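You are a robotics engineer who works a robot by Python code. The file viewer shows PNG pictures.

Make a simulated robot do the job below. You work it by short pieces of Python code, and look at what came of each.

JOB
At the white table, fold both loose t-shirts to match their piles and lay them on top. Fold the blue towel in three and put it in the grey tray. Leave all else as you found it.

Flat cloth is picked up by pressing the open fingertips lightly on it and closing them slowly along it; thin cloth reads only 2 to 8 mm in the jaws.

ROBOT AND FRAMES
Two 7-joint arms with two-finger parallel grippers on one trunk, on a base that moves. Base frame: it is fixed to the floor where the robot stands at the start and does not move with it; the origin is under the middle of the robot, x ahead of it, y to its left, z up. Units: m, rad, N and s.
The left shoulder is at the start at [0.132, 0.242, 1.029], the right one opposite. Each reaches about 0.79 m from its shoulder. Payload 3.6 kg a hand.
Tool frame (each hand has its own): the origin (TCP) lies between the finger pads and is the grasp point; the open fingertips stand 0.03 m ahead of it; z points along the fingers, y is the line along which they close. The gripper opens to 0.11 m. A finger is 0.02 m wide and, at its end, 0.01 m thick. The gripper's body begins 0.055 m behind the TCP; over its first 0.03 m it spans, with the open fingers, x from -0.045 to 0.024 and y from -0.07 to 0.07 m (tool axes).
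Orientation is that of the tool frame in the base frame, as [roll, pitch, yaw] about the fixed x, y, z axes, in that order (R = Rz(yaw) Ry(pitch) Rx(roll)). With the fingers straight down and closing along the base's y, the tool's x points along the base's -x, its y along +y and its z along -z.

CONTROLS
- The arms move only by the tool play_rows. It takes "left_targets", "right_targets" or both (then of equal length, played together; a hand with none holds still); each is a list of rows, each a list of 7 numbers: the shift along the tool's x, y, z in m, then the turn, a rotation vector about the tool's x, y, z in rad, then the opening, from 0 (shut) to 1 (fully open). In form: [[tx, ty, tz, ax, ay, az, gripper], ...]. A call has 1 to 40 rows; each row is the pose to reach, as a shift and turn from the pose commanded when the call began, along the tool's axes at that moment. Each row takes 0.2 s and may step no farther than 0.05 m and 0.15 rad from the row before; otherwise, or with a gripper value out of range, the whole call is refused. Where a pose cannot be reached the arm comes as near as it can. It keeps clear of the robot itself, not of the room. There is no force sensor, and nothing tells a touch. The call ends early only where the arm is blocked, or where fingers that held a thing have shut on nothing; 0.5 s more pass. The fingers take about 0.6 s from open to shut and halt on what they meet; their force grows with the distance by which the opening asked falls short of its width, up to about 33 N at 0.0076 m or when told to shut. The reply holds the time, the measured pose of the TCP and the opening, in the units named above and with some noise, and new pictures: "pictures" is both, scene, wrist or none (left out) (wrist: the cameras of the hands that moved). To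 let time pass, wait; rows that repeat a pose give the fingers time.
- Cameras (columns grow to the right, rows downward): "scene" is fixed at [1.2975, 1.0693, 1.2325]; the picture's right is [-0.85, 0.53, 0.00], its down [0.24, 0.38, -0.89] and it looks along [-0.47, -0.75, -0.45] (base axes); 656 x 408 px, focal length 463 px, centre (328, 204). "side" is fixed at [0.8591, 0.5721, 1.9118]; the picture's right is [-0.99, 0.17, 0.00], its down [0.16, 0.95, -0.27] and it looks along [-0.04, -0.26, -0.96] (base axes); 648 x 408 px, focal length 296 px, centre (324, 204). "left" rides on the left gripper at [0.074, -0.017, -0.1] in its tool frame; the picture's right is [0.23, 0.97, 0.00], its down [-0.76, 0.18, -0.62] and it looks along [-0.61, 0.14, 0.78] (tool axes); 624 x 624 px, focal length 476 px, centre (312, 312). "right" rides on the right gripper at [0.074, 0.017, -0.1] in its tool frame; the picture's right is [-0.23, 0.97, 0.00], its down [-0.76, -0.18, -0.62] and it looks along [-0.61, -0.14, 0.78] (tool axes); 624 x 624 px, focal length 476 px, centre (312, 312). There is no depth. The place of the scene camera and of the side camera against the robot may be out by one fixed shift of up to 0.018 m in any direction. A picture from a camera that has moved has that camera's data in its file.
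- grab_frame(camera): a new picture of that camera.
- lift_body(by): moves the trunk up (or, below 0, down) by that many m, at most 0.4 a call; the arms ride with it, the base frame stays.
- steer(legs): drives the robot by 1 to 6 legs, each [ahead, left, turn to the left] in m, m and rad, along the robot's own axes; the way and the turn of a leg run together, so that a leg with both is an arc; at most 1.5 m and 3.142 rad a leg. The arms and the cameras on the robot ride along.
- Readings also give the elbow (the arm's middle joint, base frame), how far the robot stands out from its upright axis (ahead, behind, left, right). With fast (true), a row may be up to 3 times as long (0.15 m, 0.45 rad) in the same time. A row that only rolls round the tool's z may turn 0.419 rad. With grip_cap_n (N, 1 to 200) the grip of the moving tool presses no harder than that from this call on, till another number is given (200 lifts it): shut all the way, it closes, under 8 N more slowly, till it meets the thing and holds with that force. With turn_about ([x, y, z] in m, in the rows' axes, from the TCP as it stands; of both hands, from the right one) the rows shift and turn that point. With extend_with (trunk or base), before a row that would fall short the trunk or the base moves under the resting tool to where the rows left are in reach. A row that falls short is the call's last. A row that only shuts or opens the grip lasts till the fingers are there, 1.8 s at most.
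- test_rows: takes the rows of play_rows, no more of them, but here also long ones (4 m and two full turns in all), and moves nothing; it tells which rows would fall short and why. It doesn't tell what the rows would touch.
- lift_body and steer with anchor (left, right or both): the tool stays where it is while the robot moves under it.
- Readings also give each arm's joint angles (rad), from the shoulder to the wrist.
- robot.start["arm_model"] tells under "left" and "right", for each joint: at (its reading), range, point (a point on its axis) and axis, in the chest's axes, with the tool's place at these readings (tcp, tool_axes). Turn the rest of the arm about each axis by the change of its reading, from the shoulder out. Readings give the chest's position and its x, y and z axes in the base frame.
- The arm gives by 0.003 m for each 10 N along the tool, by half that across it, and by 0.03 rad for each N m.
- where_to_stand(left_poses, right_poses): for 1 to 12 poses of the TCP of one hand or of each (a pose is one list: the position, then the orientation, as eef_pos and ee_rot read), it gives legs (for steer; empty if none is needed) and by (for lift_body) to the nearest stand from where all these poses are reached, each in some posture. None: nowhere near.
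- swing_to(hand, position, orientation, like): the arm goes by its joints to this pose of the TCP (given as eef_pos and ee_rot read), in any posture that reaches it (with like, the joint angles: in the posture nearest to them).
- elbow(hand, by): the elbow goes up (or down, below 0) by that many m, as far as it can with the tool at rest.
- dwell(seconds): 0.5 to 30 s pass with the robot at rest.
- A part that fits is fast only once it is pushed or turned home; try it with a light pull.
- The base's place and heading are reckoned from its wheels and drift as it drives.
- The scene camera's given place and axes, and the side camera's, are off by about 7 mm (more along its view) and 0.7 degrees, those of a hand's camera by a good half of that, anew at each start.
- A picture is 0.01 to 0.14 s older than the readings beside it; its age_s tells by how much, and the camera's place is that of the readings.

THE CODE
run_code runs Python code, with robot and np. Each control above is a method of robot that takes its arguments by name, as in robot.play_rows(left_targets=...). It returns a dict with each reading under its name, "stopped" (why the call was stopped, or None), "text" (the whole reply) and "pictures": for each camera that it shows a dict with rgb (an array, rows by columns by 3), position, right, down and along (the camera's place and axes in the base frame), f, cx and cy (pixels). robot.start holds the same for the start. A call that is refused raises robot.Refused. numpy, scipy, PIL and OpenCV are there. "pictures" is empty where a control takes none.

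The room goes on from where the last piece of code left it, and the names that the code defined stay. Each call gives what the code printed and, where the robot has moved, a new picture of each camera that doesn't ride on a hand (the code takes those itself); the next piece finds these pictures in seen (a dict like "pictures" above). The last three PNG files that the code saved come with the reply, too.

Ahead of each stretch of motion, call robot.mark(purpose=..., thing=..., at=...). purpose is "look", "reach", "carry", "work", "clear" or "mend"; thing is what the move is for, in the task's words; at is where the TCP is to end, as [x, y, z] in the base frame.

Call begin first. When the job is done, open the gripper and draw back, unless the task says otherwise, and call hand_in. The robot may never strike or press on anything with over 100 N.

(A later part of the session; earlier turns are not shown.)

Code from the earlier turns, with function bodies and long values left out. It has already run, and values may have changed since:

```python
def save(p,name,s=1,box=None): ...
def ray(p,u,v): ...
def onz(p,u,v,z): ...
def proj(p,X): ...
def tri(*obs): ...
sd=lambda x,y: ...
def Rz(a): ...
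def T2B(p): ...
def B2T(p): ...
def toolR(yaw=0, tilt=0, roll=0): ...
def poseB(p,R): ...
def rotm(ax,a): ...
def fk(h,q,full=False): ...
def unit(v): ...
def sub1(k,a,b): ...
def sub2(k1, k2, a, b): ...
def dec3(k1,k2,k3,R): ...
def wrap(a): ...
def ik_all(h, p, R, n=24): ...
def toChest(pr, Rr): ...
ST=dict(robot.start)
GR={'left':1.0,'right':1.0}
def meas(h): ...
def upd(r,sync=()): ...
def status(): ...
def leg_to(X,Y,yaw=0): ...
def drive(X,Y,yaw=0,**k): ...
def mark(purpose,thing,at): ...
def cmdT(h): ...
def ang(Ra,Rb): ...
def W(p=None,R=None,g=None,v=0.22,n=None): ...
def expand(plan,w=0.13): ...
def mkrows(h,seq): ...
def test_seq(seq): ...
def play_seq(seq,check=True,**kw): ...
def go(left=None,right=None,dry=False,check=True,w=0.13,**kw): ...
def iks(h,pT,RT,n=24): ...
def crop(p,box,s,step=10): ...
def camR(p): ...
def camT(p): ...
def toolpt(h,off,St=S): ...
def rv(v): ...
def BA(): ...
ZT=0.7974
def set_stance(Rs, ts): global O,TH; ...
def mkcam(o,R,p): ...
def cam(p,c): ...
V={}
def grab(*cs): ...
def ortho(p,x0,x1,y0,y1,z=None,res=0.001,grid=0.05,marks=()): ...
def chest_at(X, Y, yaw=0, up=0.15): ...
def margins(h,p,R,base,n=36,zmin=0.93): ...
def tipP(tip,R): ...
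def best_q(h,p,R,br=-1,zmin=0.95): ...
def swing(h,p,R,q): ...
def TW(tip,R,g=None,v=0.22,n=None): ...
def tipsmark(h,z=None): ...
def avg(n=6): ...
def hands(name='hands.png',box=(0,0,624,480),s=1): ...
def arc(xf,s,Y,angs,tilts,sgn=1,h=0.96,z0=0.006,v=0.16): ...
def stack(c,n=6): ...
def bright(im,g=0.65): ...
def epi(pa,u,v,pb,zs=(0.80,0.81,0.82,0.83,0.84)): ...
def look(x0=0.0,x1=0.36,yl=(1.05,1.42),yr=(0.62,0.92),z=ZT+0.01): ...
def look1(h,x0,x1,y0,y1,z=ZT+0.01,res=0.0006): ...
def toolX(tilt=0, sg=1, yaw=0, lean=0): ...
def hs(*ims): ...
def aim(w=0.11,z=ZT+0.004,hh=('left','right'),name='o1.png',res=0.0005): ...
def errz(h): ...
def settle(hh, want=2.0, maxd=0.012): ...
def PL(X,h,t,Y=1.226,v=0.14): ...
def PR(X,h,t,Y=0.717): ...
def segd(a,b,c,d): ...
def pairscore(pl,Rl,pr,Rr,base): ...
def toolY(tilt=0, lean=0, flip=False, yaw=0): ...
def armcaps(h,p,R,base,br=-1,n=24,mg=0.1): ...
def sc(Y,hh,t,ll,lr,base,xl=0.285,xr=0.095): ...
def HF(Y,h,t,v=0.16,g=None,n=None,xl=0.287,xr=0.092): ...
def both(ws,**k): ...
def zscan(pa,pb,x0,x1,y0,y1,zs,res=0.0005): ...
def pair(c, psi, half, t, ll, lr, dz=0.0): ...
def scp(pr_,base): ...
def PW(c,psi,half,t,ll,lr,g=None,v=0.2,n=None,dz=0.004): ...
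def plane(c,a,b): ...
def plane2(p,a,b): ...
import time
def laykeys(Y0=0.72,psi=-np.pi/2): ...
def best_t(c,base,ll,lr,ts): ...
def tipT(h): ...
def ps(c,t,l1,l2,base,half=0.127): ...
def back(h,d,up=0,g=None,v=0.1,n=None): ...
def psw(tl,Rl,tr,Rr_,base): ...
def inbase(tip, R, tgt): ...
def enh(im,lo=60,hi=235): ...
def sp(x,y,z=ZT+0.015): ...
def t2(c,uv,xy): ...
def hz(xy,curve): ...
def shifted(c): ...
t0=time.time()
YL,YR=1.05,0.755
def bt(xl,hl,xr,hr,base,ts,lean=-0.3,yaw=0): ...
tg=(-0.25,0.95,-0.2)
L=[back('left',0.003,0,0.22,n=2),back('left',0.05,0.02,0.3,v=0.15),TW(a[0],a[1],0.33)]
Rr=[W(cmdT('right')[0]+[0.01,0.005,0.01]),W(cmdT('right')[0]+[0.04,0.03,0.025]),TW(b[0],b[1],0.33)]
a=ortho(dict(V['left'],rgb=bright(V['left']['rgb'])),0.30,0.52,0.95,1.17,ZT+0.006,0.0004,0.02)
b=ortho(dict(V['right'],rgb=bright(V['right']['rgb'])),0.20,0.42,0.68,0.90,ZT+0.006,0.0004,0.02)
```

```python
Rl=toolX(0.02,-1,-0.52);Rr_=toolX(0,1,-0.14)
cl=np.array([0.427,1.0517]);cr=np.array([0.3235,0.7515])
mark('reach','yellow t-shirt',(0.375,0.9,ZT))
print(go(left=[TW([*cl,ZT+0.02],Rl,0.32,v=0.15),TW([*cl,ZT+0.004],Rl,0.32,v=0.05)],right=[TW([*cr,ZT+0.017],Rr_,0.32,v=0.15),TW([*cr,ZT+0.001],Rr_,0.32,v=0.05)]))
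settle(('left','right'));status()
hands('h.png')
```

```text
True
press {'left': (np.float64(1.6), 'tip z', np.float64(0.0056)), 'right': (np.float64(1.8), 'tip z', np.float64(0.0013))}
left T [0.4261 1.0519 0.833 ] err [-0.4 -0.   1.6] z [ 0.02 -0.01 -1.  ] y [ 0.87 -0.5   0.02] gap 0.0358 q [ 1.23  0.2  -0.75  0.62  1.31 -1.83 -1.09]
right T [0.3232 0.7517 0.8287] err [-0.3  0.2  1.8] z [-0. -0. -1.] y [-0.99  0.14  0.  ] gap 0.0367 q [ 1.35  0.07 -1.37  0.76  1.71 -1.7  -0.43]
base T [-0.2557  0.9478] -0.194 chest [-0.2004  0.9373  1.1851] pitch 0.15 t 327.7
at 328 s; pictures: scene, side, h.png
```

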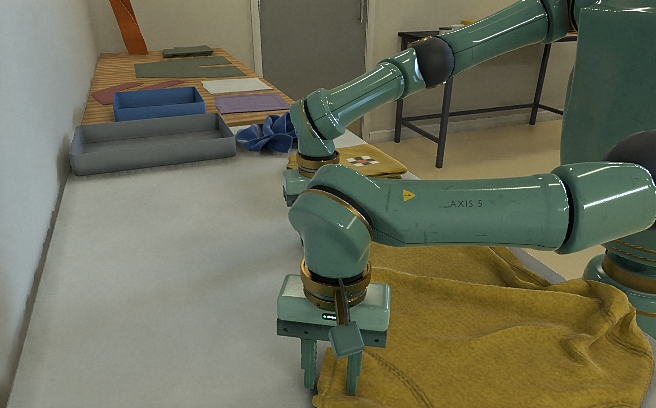

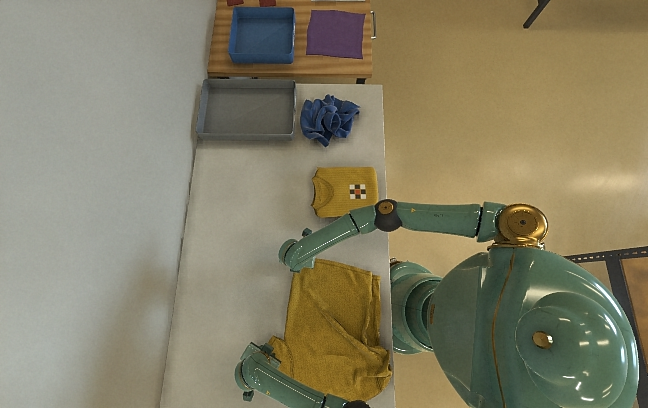

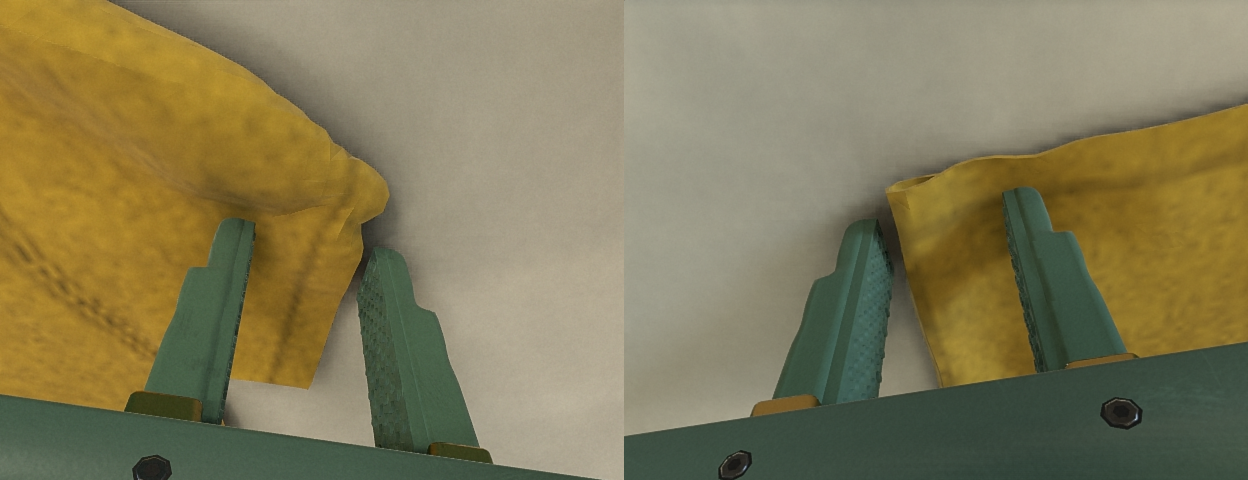

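```python
def pinch(h,dirv,n=4,up=0.0):
    # closes while the inner finger stays; dirv: unit vector from the outer toward the inner finger
    p,R=cmdT(h);d=(GR[h]*0.11-0.003)/2
    return [W(p+np.array([dirv[0],dirv[1],0])*d+[0,0,up],R,0.0,n=n),W(p+np.array([dirv[0],dirv[1],0])*d+[0,0,up+0.0025],R,0.0,n=2)]
print(go(left=pinch('left',(-np.cos(-0.52),-np.sin(-0.52))),right=pinch('right',(-np.cos(-0.14),-np.sin(-0.14)))));print(ST['left_finger_gap'],ST['right_finger_gap'],tipT('left'),tipT('right'))
hands('h.png')
tg=(-0.37,0.84,0.0)
a=inbase([0.10,1.034,ZT+0.462],toolX(0.65,-1,0,-0.35),tg);b=inbase([0.10,0.72,ZT+0.39],toolX(0.65,1),tg);print(a[0],b[0])
L=[TW([0.345,1.058,ZT+0.10],toolX(0.1,-1,-0.4,-0.15),0,v=0.2),TW([0.285,1.052,ZT+0.26],toolX(0.35,-1,-0.2,-0.35),0,v=0.2),TW(a[0],a[1],0,v=0.2)]
Rr=[TW([0.27,0.752,ZT+0.055],toolX(0.1,1,-0.14),0,v=0.2),TW([0.225,0.745,ZT+0.19],toolX(0.35,1,-0.19),0,v=0.2),TW(b[0],b[1],0,v=0.2)]
for l,r in zip(L,Rr): print(np.linalg.norm(l['p']+0.03*l['R'][:,2]-r['p']-0.03*r['R'][:,2]).round(3))
print(np.linalg.norm(tipT('left')-tipT('right')))
go(left=L,right=Rr,dry=True)
```

```text
True
0.0036 0.0029 [0.413  1.0597 0.8039] [0.3076 0.7537 0.7994]
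[0.243  1.0472 1.2594] [0.1823 0.7391 1.1874]
0.318
0.321
0.322
0.32365353457768264
14 rows; every row is in reach
at 329 s; pictures: scene, side, h.png
```

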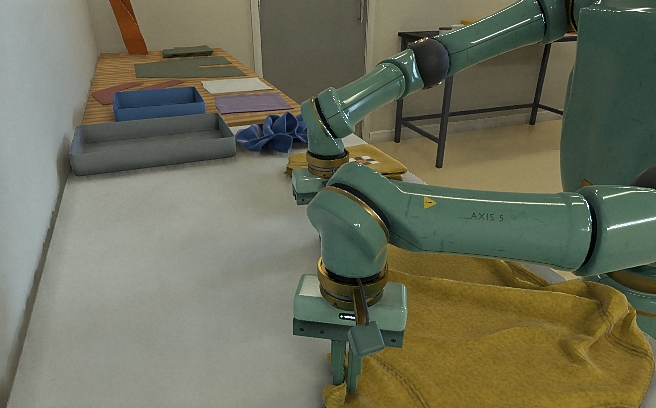

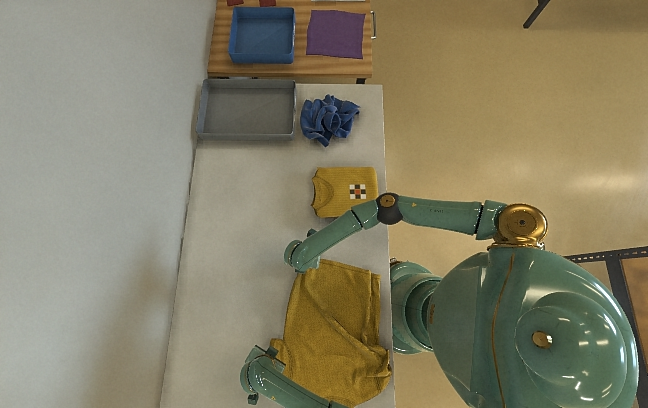

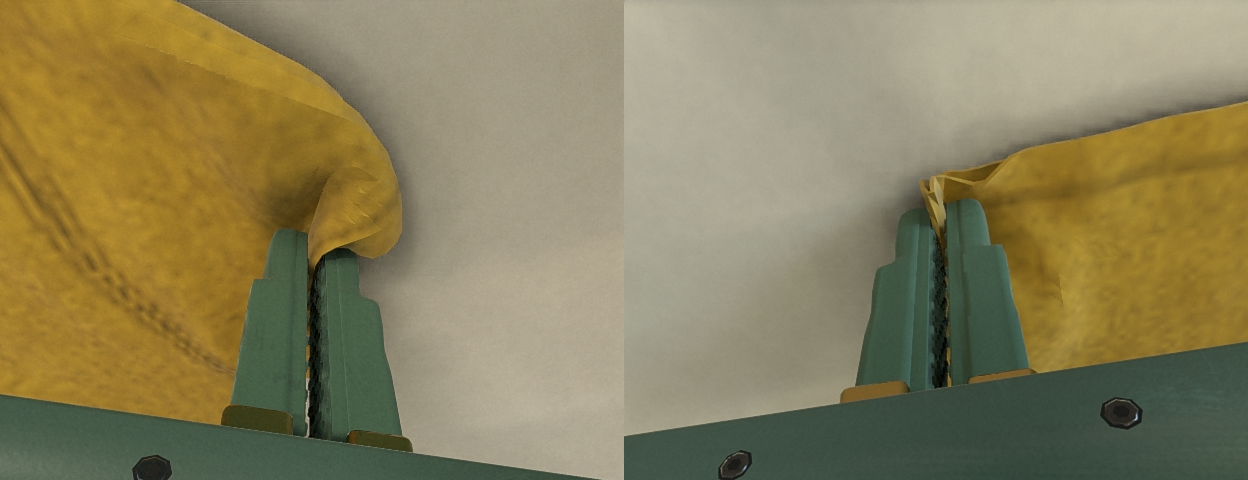

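```python
mark('mend','yellow t-shirt',(0.21,0.89,ZT+0.42))
print(go(left=L,right=Rr));status()
hands('h.png',box=(0,0,624,624));stack('side',3);stack('scene',3)
save(crop(dict(rgb=bright(V['scene']['rgb'],0.8)),(300,0,656,408),2.4,20),'c.png')
```

```text
True
left T [0.2232 1.041  1.2819] err [-0.9  0.8  0.1] z [ 0.62  0.23 -0.75] y [ 0.78 -0.15  0.6 ] gap 0.0035 q [ 2.52  0.61 -1.65  1.97  2.53 -2.4   0.69]
right T [0.1627 0.7432 1.2111] err [-1.6  0.9 -0.2] z [ 0.59 -0.11 -0.8 ] y [-0.78  0.15 -0.6 ] gap 0.0028 q [ 2.16  0.63 -1.39  2.14  2.19 -2.11  0.64]
base T [-0.2557  0.9477] -0.194 chest [-0.2     0.9372  1.1843] pitch 0.15 t 333.2
noise 2.39
noise 1.91
at 336 s; pictures: scene, side, h.png, c.png
```

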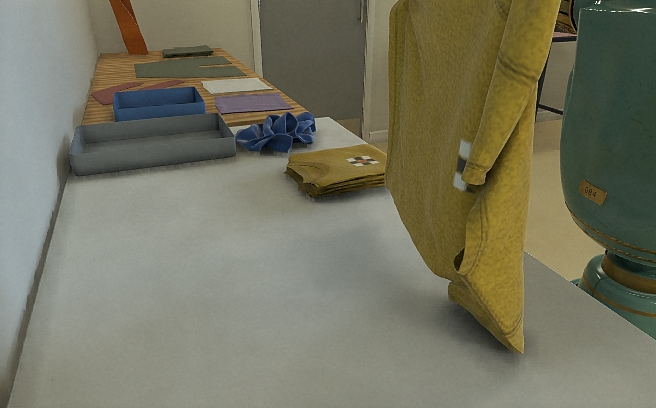

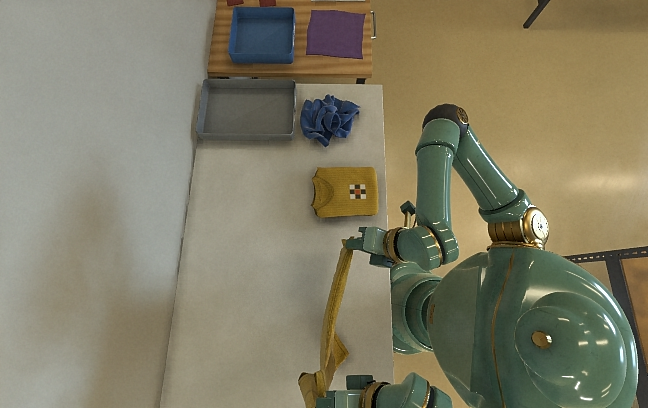

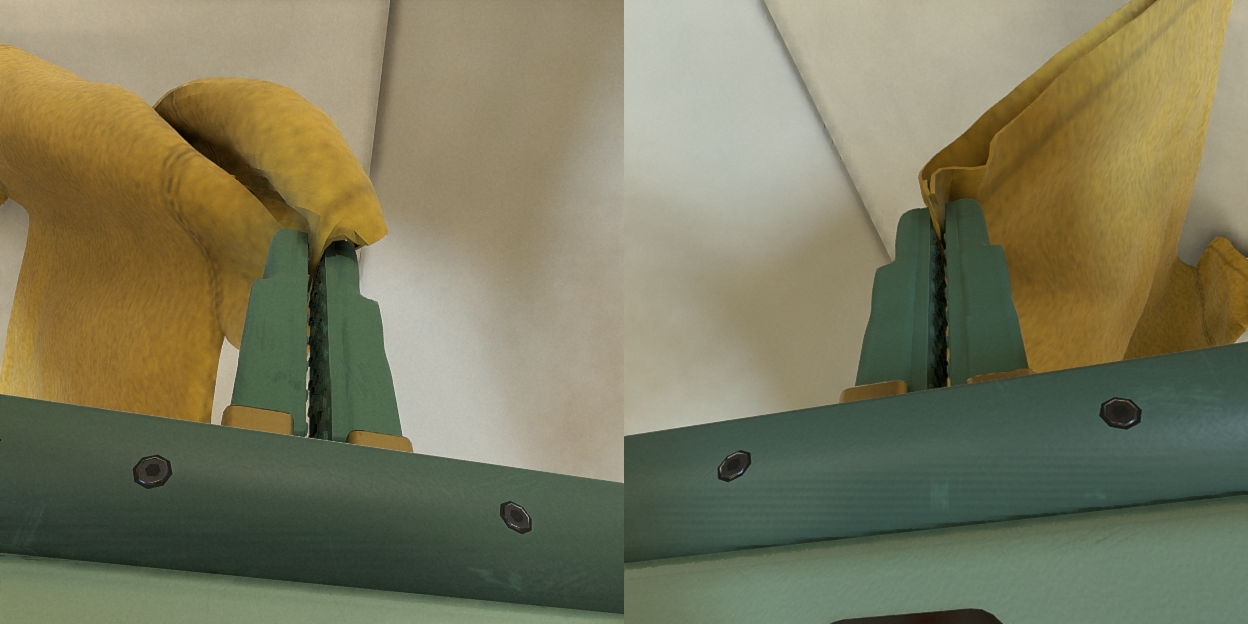

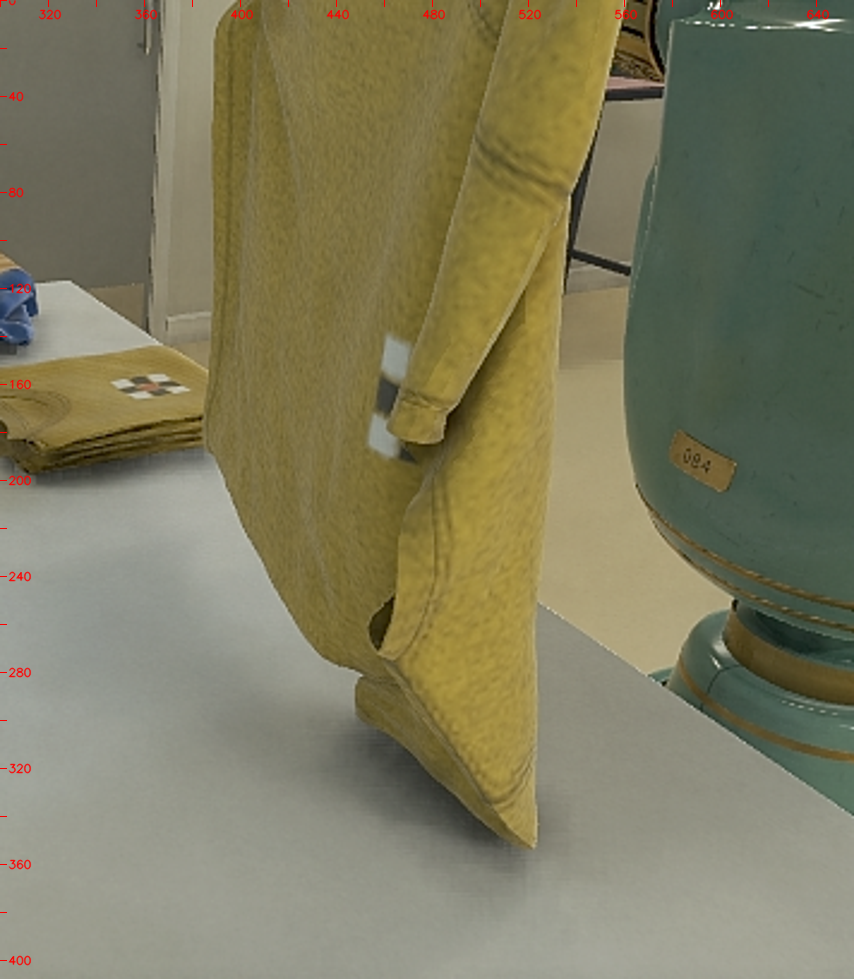

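```python
a=inbase([0.105,1.036,ZT+0.48],toolX(0.7,-1,0.25,-0.55),tg);b=inbase([0.105,0.718,ZT+0.525],toolX(0.8,1,0,0.25),tg);print(a[0],b[0])
print(psw(a[0],a[1],b[0],b[1],(-0.2557,0.9477,-0.194,0.15)))
mark('mend','yellow t-shirt',(0.21,0.89,ZT+0.5))
print(go(left=[TW(a[0],a[1],0,v=0.15)],right=[TW(b[0],b[1],0,v=0.15)]));status()
hands('h.png',box=(0,0,624,624));stack('side',3);stack('scene',3)
save(crop(dict(rgb=bright(V['scene']['rgb'],0.8)),(300,0,656,408),2.4,20),'c.png')
```

```text
[0.2483 1.0482 1.2774] [0.1868 0.7362 1.3224]
[0.027 0.1   0.09  0.095 0.133 0.191]
True
left T [0.2316 1.0322 1.297 ] err [-1.   0.8  0. ] z [ 0.52  0.55 -0.65] y [0.76 0.05 0.64] gap 0.0035 q [ 2.73  0.31 -2.    1.74  2.73 -2.47  0.91]
right T [0.1635 0.7317 1.3421] err [-1.6 -1.  -0.6] z [ 0.73  0.1  -0.68] y [-0.68  0.13 -0.72] gap 0.0028 q [ 2.2   0.68 -1.09  1.96  2.23 -2.07  0.34]
base T [-0.2557  0.9477] -0.194 chest [-0.2001  0.937   1.1856] pitch 0.149 t 337.8
noise 2.57
noise 1.9
at 341 s; pictures: scene, side, h.png, c.png
```

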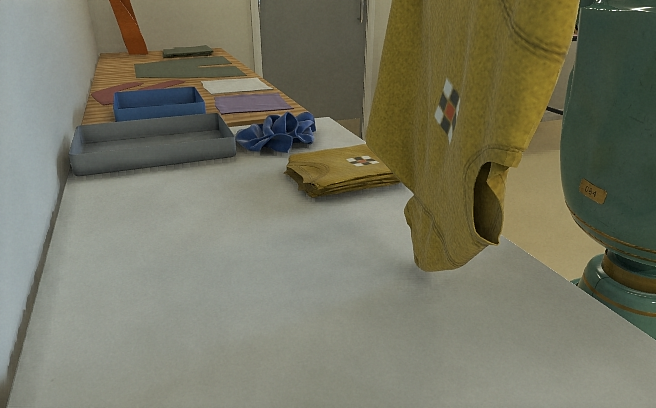

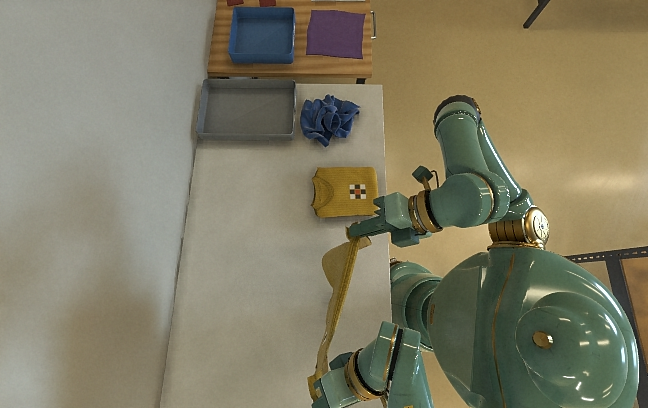

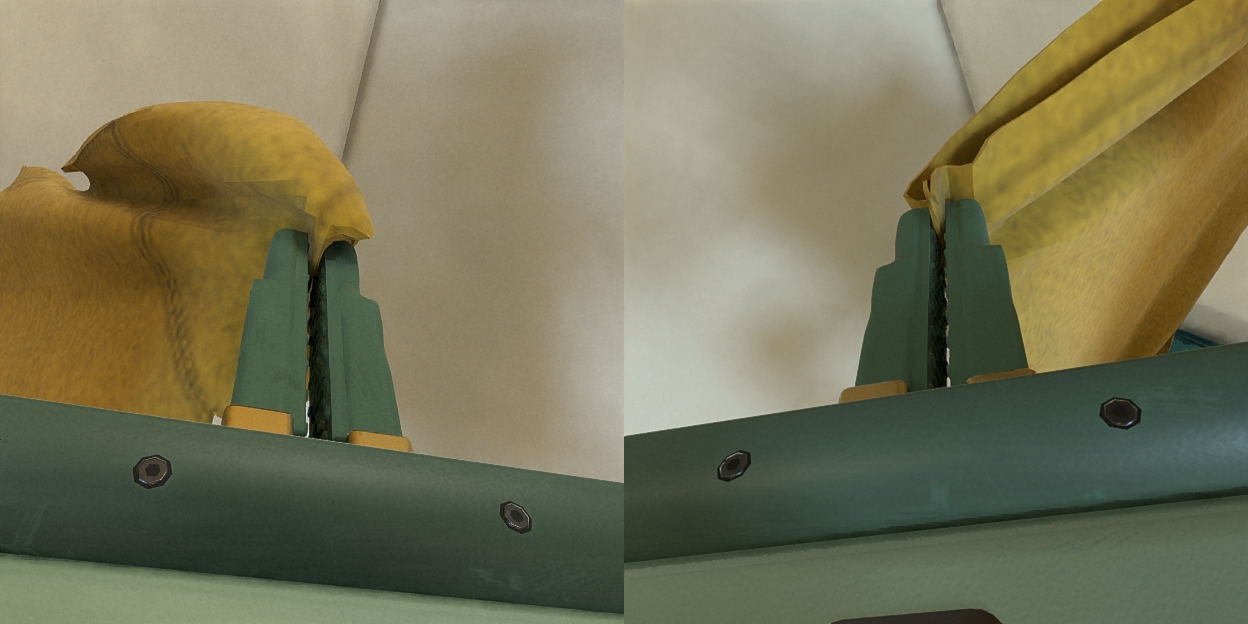

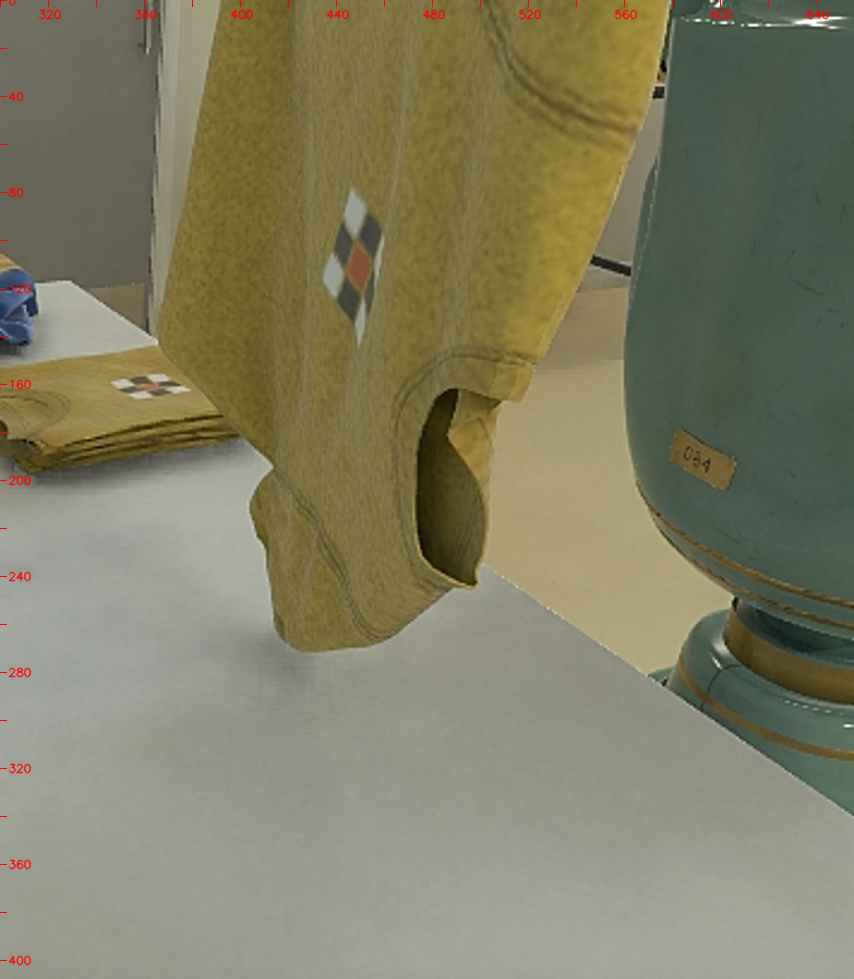

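```python
print('rack foot',onz(V['side'],550,260,0).round(2))
mark('work','yellow t-shirt',(-0.02,0.96,ZT+0.5))
r=drive(-0.49,1.012,-0.194);print(r['stopped']);status();print(tipT('left'),tipT('right'))
hands('h.png',box=(0,0,624,624));stack('side',3);stack('scene',3)
save(crop(dict(rgb=bright(V['scene']['rgb'],0.8)),(400,0,656,340),3,20),'c.png')
save(crop(dict(rgb=bright(V['side']['rgb'],0.8)),(330,220,500,408),5,20),'s.png')
```

```text
rack foot [-1.17  0.66  0.  ]
None
left T [-0.0065  1.102   1.2967] err [0. 0. 0.] z [ 0.51  0.55 -0.65] y [0.76 0.05 0.64] gap 0.0034 q [ 2.73  0.31 -2.    1.74  2.73 -2.47  0.91]
right T [-0.0721  0.8007  1.3418] err [0. 0. 0.] z [ 0.73  0.11 -0.68] y [-0.69  0.13 -0.72] gap 0.0028 q [ 2.2   0.68 -1.09  1.96  2.23 -2.07  0.34]
base T [-0.4887  1.0092] -0.187 chest [-0.4374  1.0029  1.1856] pitch 0.15 t 343.3
[0.0089 1.1186 1.2771] [-0.0502  0.804   1.3215]
noise 2.7
noise 3.27
at 349 s; pictures: scene, side, h.png, c.png, s.png
```

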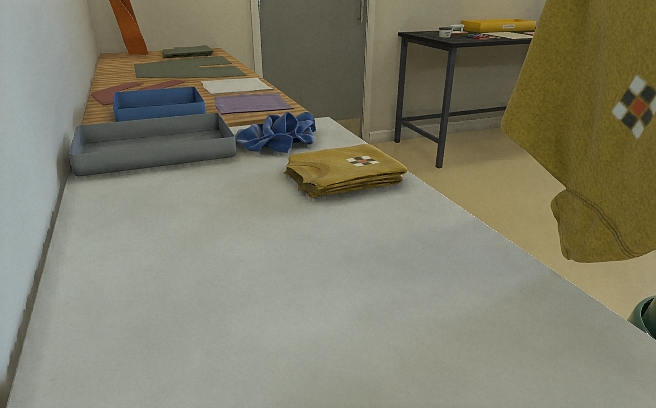

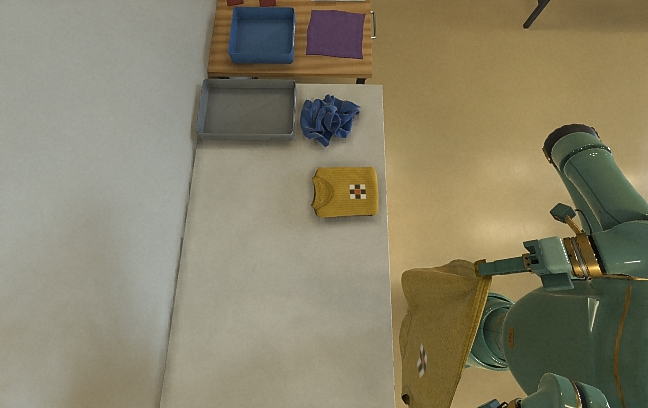

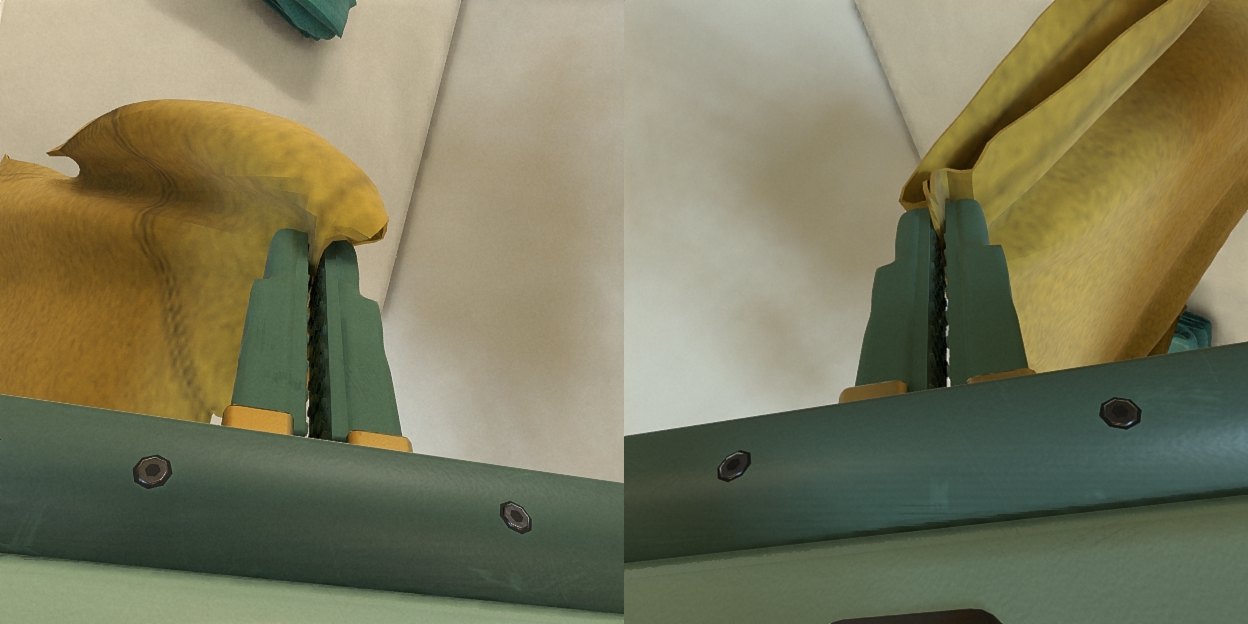

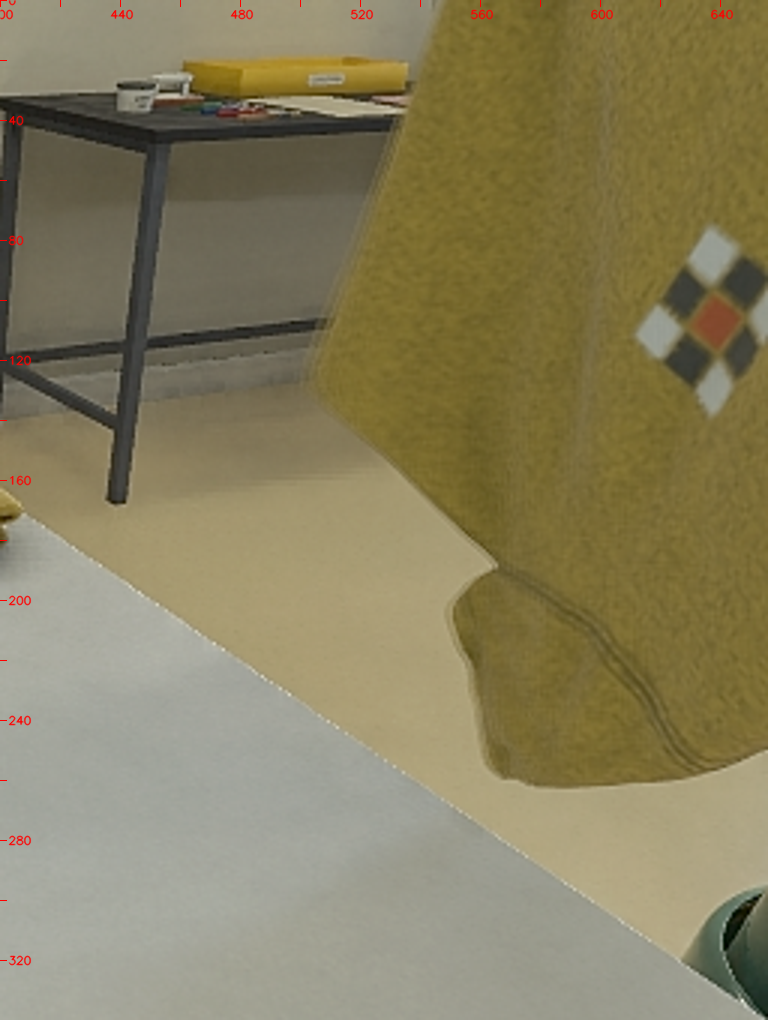

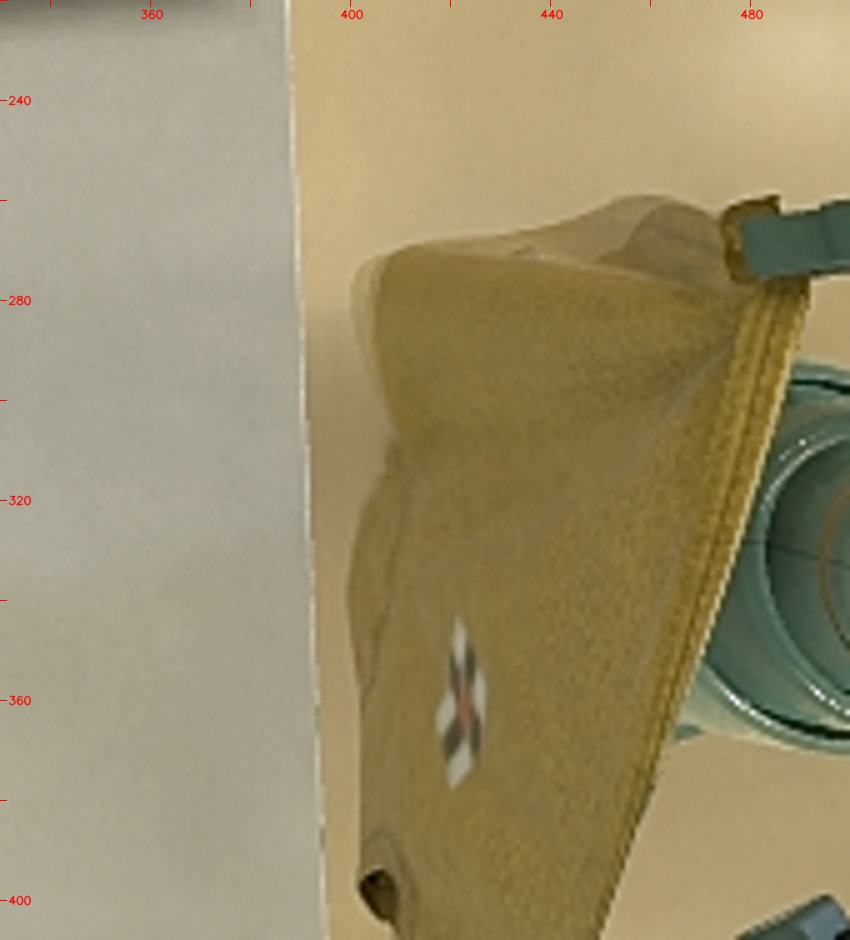

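```python
tl,tr=tipT('left'),tipT('right');e=(tl-tr)*[1,1,0];e/=np.linalg.norm(e);nrm=np.array([e[1],-e[0],0])
grab('scene','side')
def onpl(c,uv,off=0.0):
    o,d=ray(V[c],*uv);s=((tr+off*nrm-o)@nrm)/(d@nrm);p=o+s*d;return p
for nm,uv in[('hemcorner',(505,130)),('armpit',(565,189)),('cuffbot',(551,203)),('cufftop',(566,259)),('low',(585,262)),('shoulder',(636,256)),('logo',(638,107)),('logo t',(637,76)),('logo b',(637,139)),('logo l',(611,112))]:
    for off in(0,0.02):
        p=onpl('scene',uv,off);print(nm,off,'along',((p-tr)@e).round(3),'h',(p[2]-ZT).round(3),proj(V['side'],p).round(),end=' | ')
    print()
save(crop(dict(rgb=bright(V['scene']['rgb'],0.8)),(400,0,656,340),3,20),'c.png')
```

```text
hemcorner 0 along -0.077 h 0.157 [422. 254.] | hemcorner 0.02 along -0.047 h 0.168 [415. 262.] | 
armpit 0 along 0.114 h 0.118 [411. 316.] | armpit 0.02 along 0.137 h 0.13 [404. 323.] | 
cuffbot 0 along 0.091 h 0.082 [409. 307.] | cuffbot 0.02 along 0.115 h 0.095 [402. 314.] | 
cufftop 0 along 0.155 h 0.011 [401. 325.] | cufftop 0.02 along 0.176 h 0.027 [395. 331.] | 
low 0 along 0.193 h 0.029 [400. 338.] | low 0.02 along 0.213 h 0.045 [395. 344.] | 
shoulder 0 along 0.27 h 0.089 [402. 368.] | shoulder 0.02 along 0.287 h 0.102 [396. 374.] | 
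logo 0 along 0.203 h 0.273 [424. 359.] | logo 0.02 along 0.223 h 0.279 [415. 367.] | 
logo t 0 along 0.188 h 0.309 [429. 356.] | logo t 0.02 along 0.208 h 0.313 [420. 364.] | 
logo b 0 along 0.216 h 0.234 [418. 361.] | logo b 0.02 along 0.235 h 0.241 [411. 368.] | 
logo l 0 along 0.163 h 0.256 [423. 341.] | logo l 0.02 along 0.184 h 0.262 [415. 348.] |
at 350 s; pictures: c.png
```

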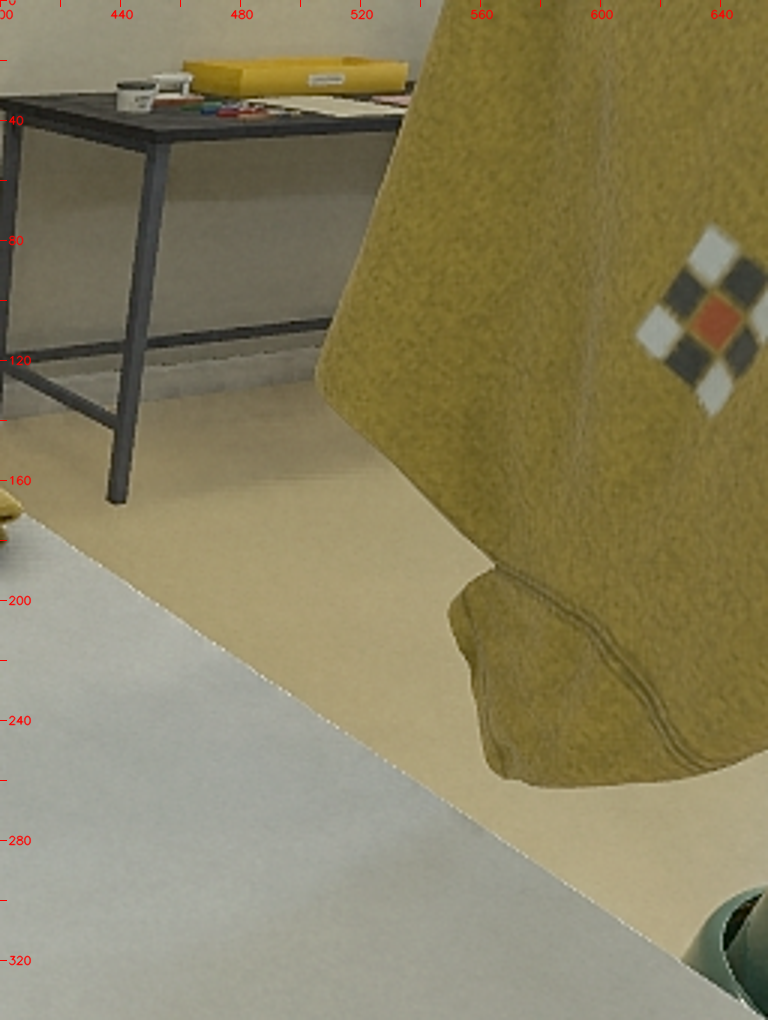

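```python
AH=0.19
def FL(xr,h,a=AH,t=0.7,v=0.15,g=0,dl=(0,0,0),hd=-AH,yl=0.2,ln=-0.45,n=None,Y0=0.72,X0=0.429):
    # right tip at (xr, on the lay line, h); left from the material offset; a: tilt of the sheet in its plane
    ev=np.array([-np.sin(hd),np.cos(hd),0]);Y=Y0+(X0-xr)*np.tan(AH)
    pr_=np.array([xr,Y,ZT+h]);pl_=pr_+ev*(0.314*np.cos(a)+0.068*np.sin(a))+[0,0,0.004+0.068*np.cos(a)-0.314*np.sin(a)]+np.array(dl)
    return TW(pl_,toolX(t,-1,hd+yl,ln),g,v,n),TW(pr_,toolX(t,1,hd,a*0.6),g,v,n)
print(both([FL(-0.045,0.485,t=0.75)]));status()
hands('h.png',box=(0,0,624,624));grab('side','scene')
save(crop(dict(rgb=bright(V['scene']['rgb'],0.8)),(400,0,656,340),3,20),'c.png')
save(crop(dict(rgb=bright(V['side']['rgb'],0.8)),(330,220,500,408),5,20),'s.png')
```

```text
True
left T [-0.0027  1.1131  1.3141] err [-0.2 -0.2  0.5] z [ 0.61  0.44 -0.66] y [0.73 0.01 0.68] gap 0.0034 q [ 2.7   0.44 -1.88  1.81  2.6  -2.45  0.84]
right T [-0.0658  0.8127  1.3049] err [-0.1  1.   0.7] z [ 0.69 -0.02 -0.73] y [-0.72  0.14 -0.68] gap 0.0028 q [ 2.25  0.62 -1.24  1.98  2.24 -2.12  0.48]
base T [-0.4886  1.0092] -0.187 chest [-0.4378  1.0031  1.1857] pitch 0.149 t 351.3
at 354 s; pictures: scene, side, h.png, c.png, s.png
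```

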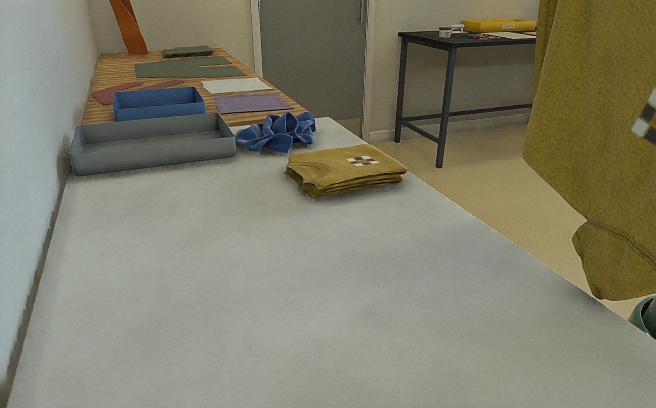

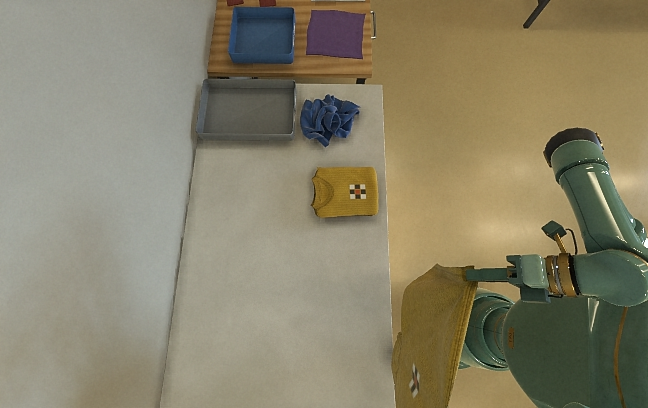

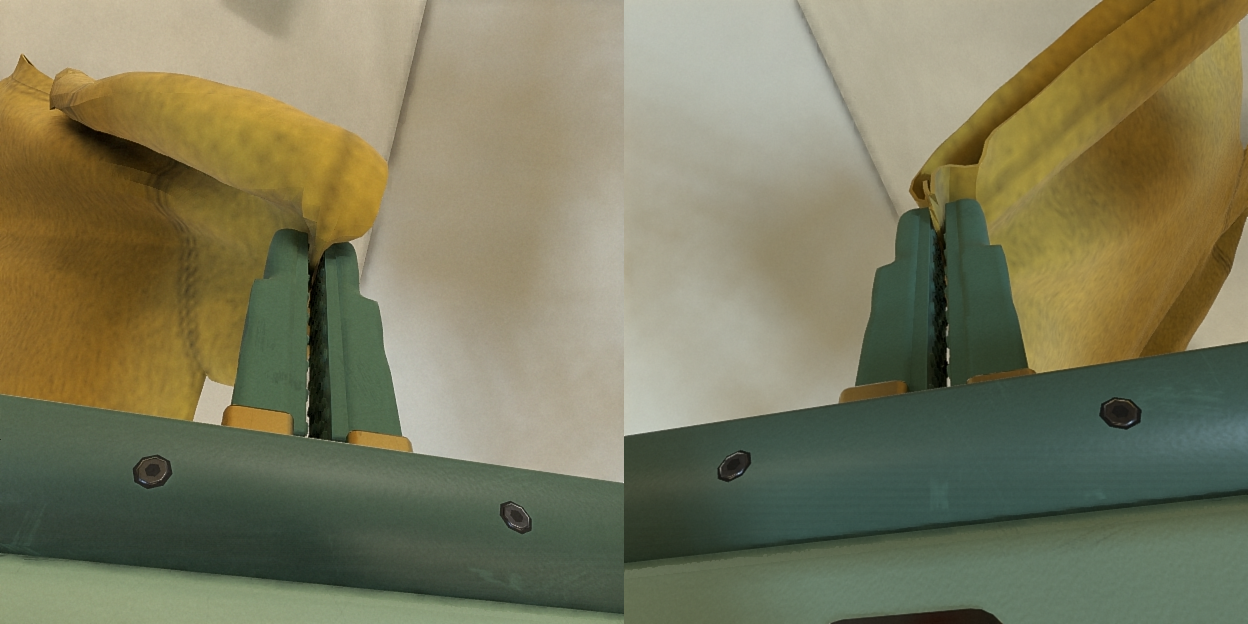

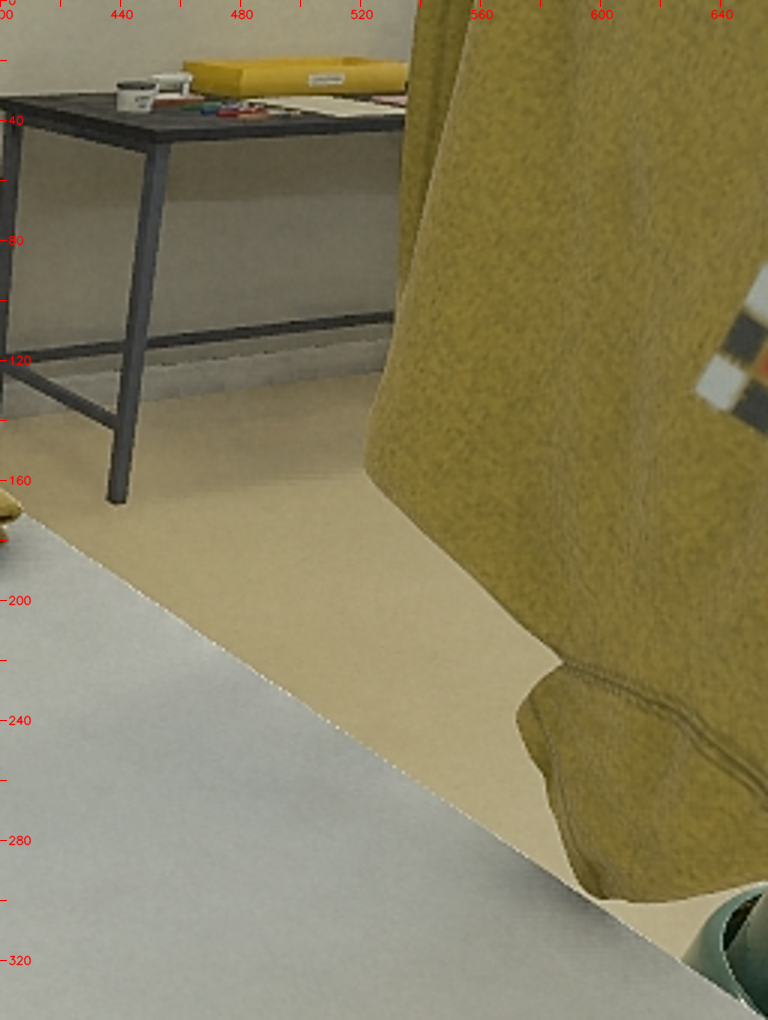

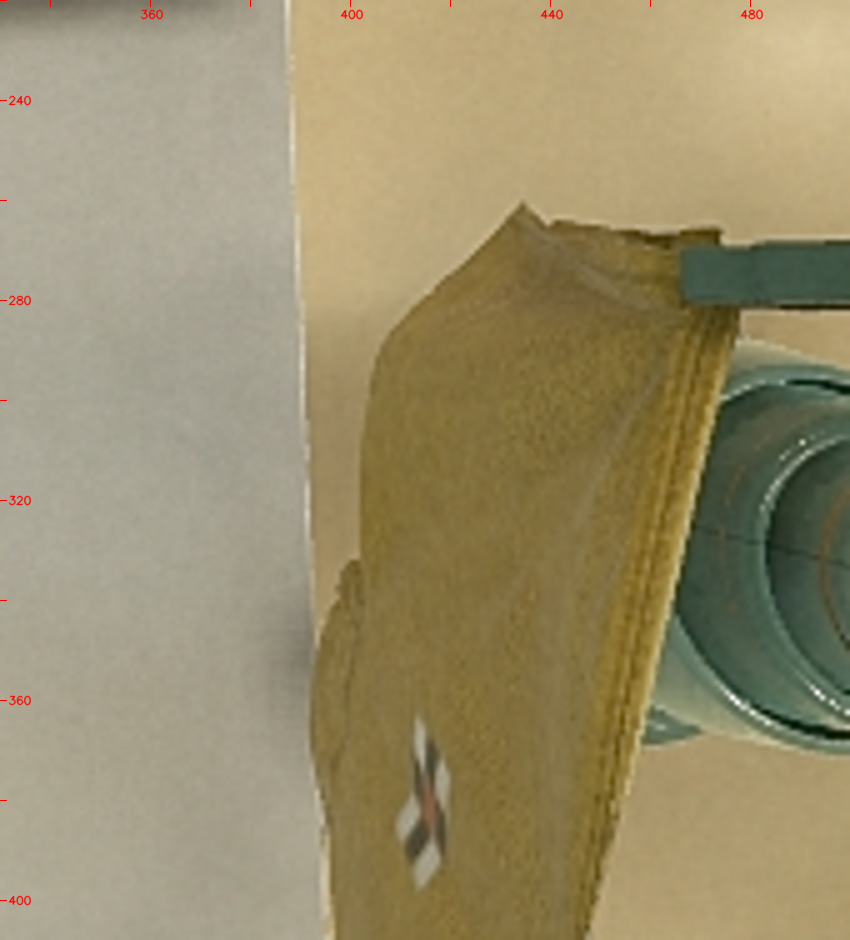

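```python
ws=[FL(-0.068,0.465,t=0.62,v=0.15),FL(-0.062,0.37,a=0.16,t=0.42,v=0.18),FL(-0.02,0.33,a=0.14,t=0.42,v=0.15),FL(0.185,0.305,a=0.13,t=0.75,v=0.14,yl=0.1),FL(0.235,0.21,a=0.12,t=0.85,v=0.14,yl=0.05,ln=-0.4)]
bb=(-0.4886,1.0092,-0.187,0.15)
for l,r in ws: print(np.round(pairscore(l['p'],l['R'],r['p'],r['R'],bb),3))
both(ws,dry=True)
```

```text
[0.037 0.122 0.08  0.07  0.185 0.259]
[0.048 0.124 0.125 0.117 0.238 0.462]
[0.078 0.121 0.163 0.16  0.388 0.389]
[0.12  0.12  0.233 0.266 0.629 0.807]
[0.127 0.134 0.229 0.246 0.636 0.729]
18 rows; every row is in reach
at 354 s; pictures: scene, side
```

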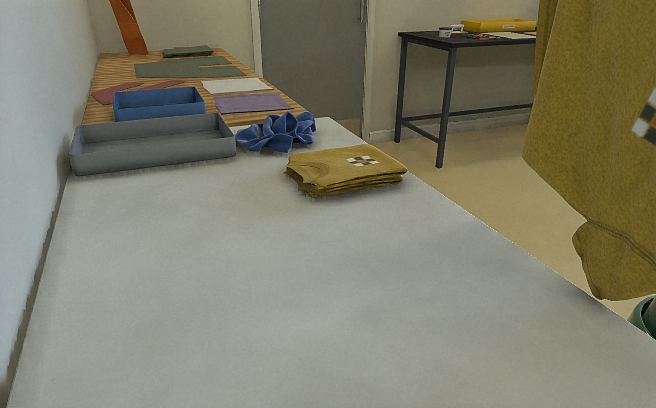

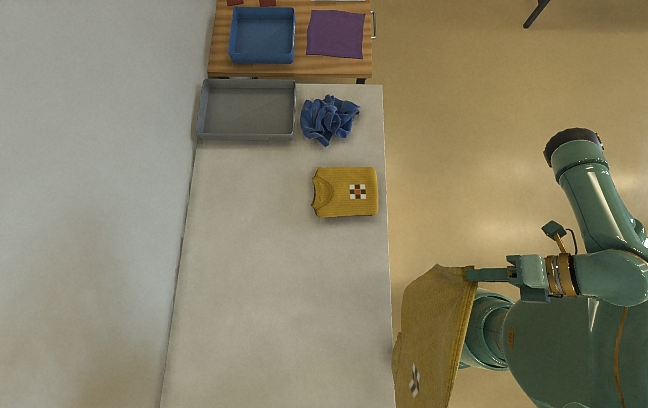

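```python
ws=[FL(-0.068,0.465,t=0.62,v=0.15),FL(-0.062,0.35,a=0.16,t=0.42,v=0.18),FL(-0.02,0.305,a=0.14,t=0.42,v=0.15),FL(0.195,0.285,a=0.13,t=0.75,v=0.14,yl=0.1),FL(0.24,0.205,a=0.12,t=0.85,v=0.14,yl=0.05,ln=-0.4)]
mark('work','yellow t-shirt',(0.27,0.91,ZT+0.22))
print(both(ws));status()
hands('h.png',box=(0,0,624,624));stack('side',3);grab('scene')
save(ortho(dict(V['side'],rgb=bright(V['side']['rgb'])),-0.08,0.46,0.65,1.25,ZT+0.008,0.0006),'s.png')
```

```text
True
left T [0.2779 1.0621 1.0548] err [-0.3  0.4  0.2] z [ 0.74  0.29 -0.61] y [ 0.66 -0.09  0.75] gap 0.0034 q [ 1.74  0.22 -1.66  0.95  1.19 -1.57  0.  ]
right T [0.2173 0.7593 1.0225] err [-0.   0.9  0.4] z [ 0.75 -0.07 -0.66] y [-0.65  0.12 -0.75] gap 0.0028 q [ 1.5   0.3  -1.26  1.11  1.03 -1.21 -0.38]
base T [-0.4886  1.0092] -0.187 chest [-0.4378  1.0032  1.1859] pitch 0.149 t 359.0
noise 2.12
at 359 s; pictures: scene, side, h.png, s.png
```

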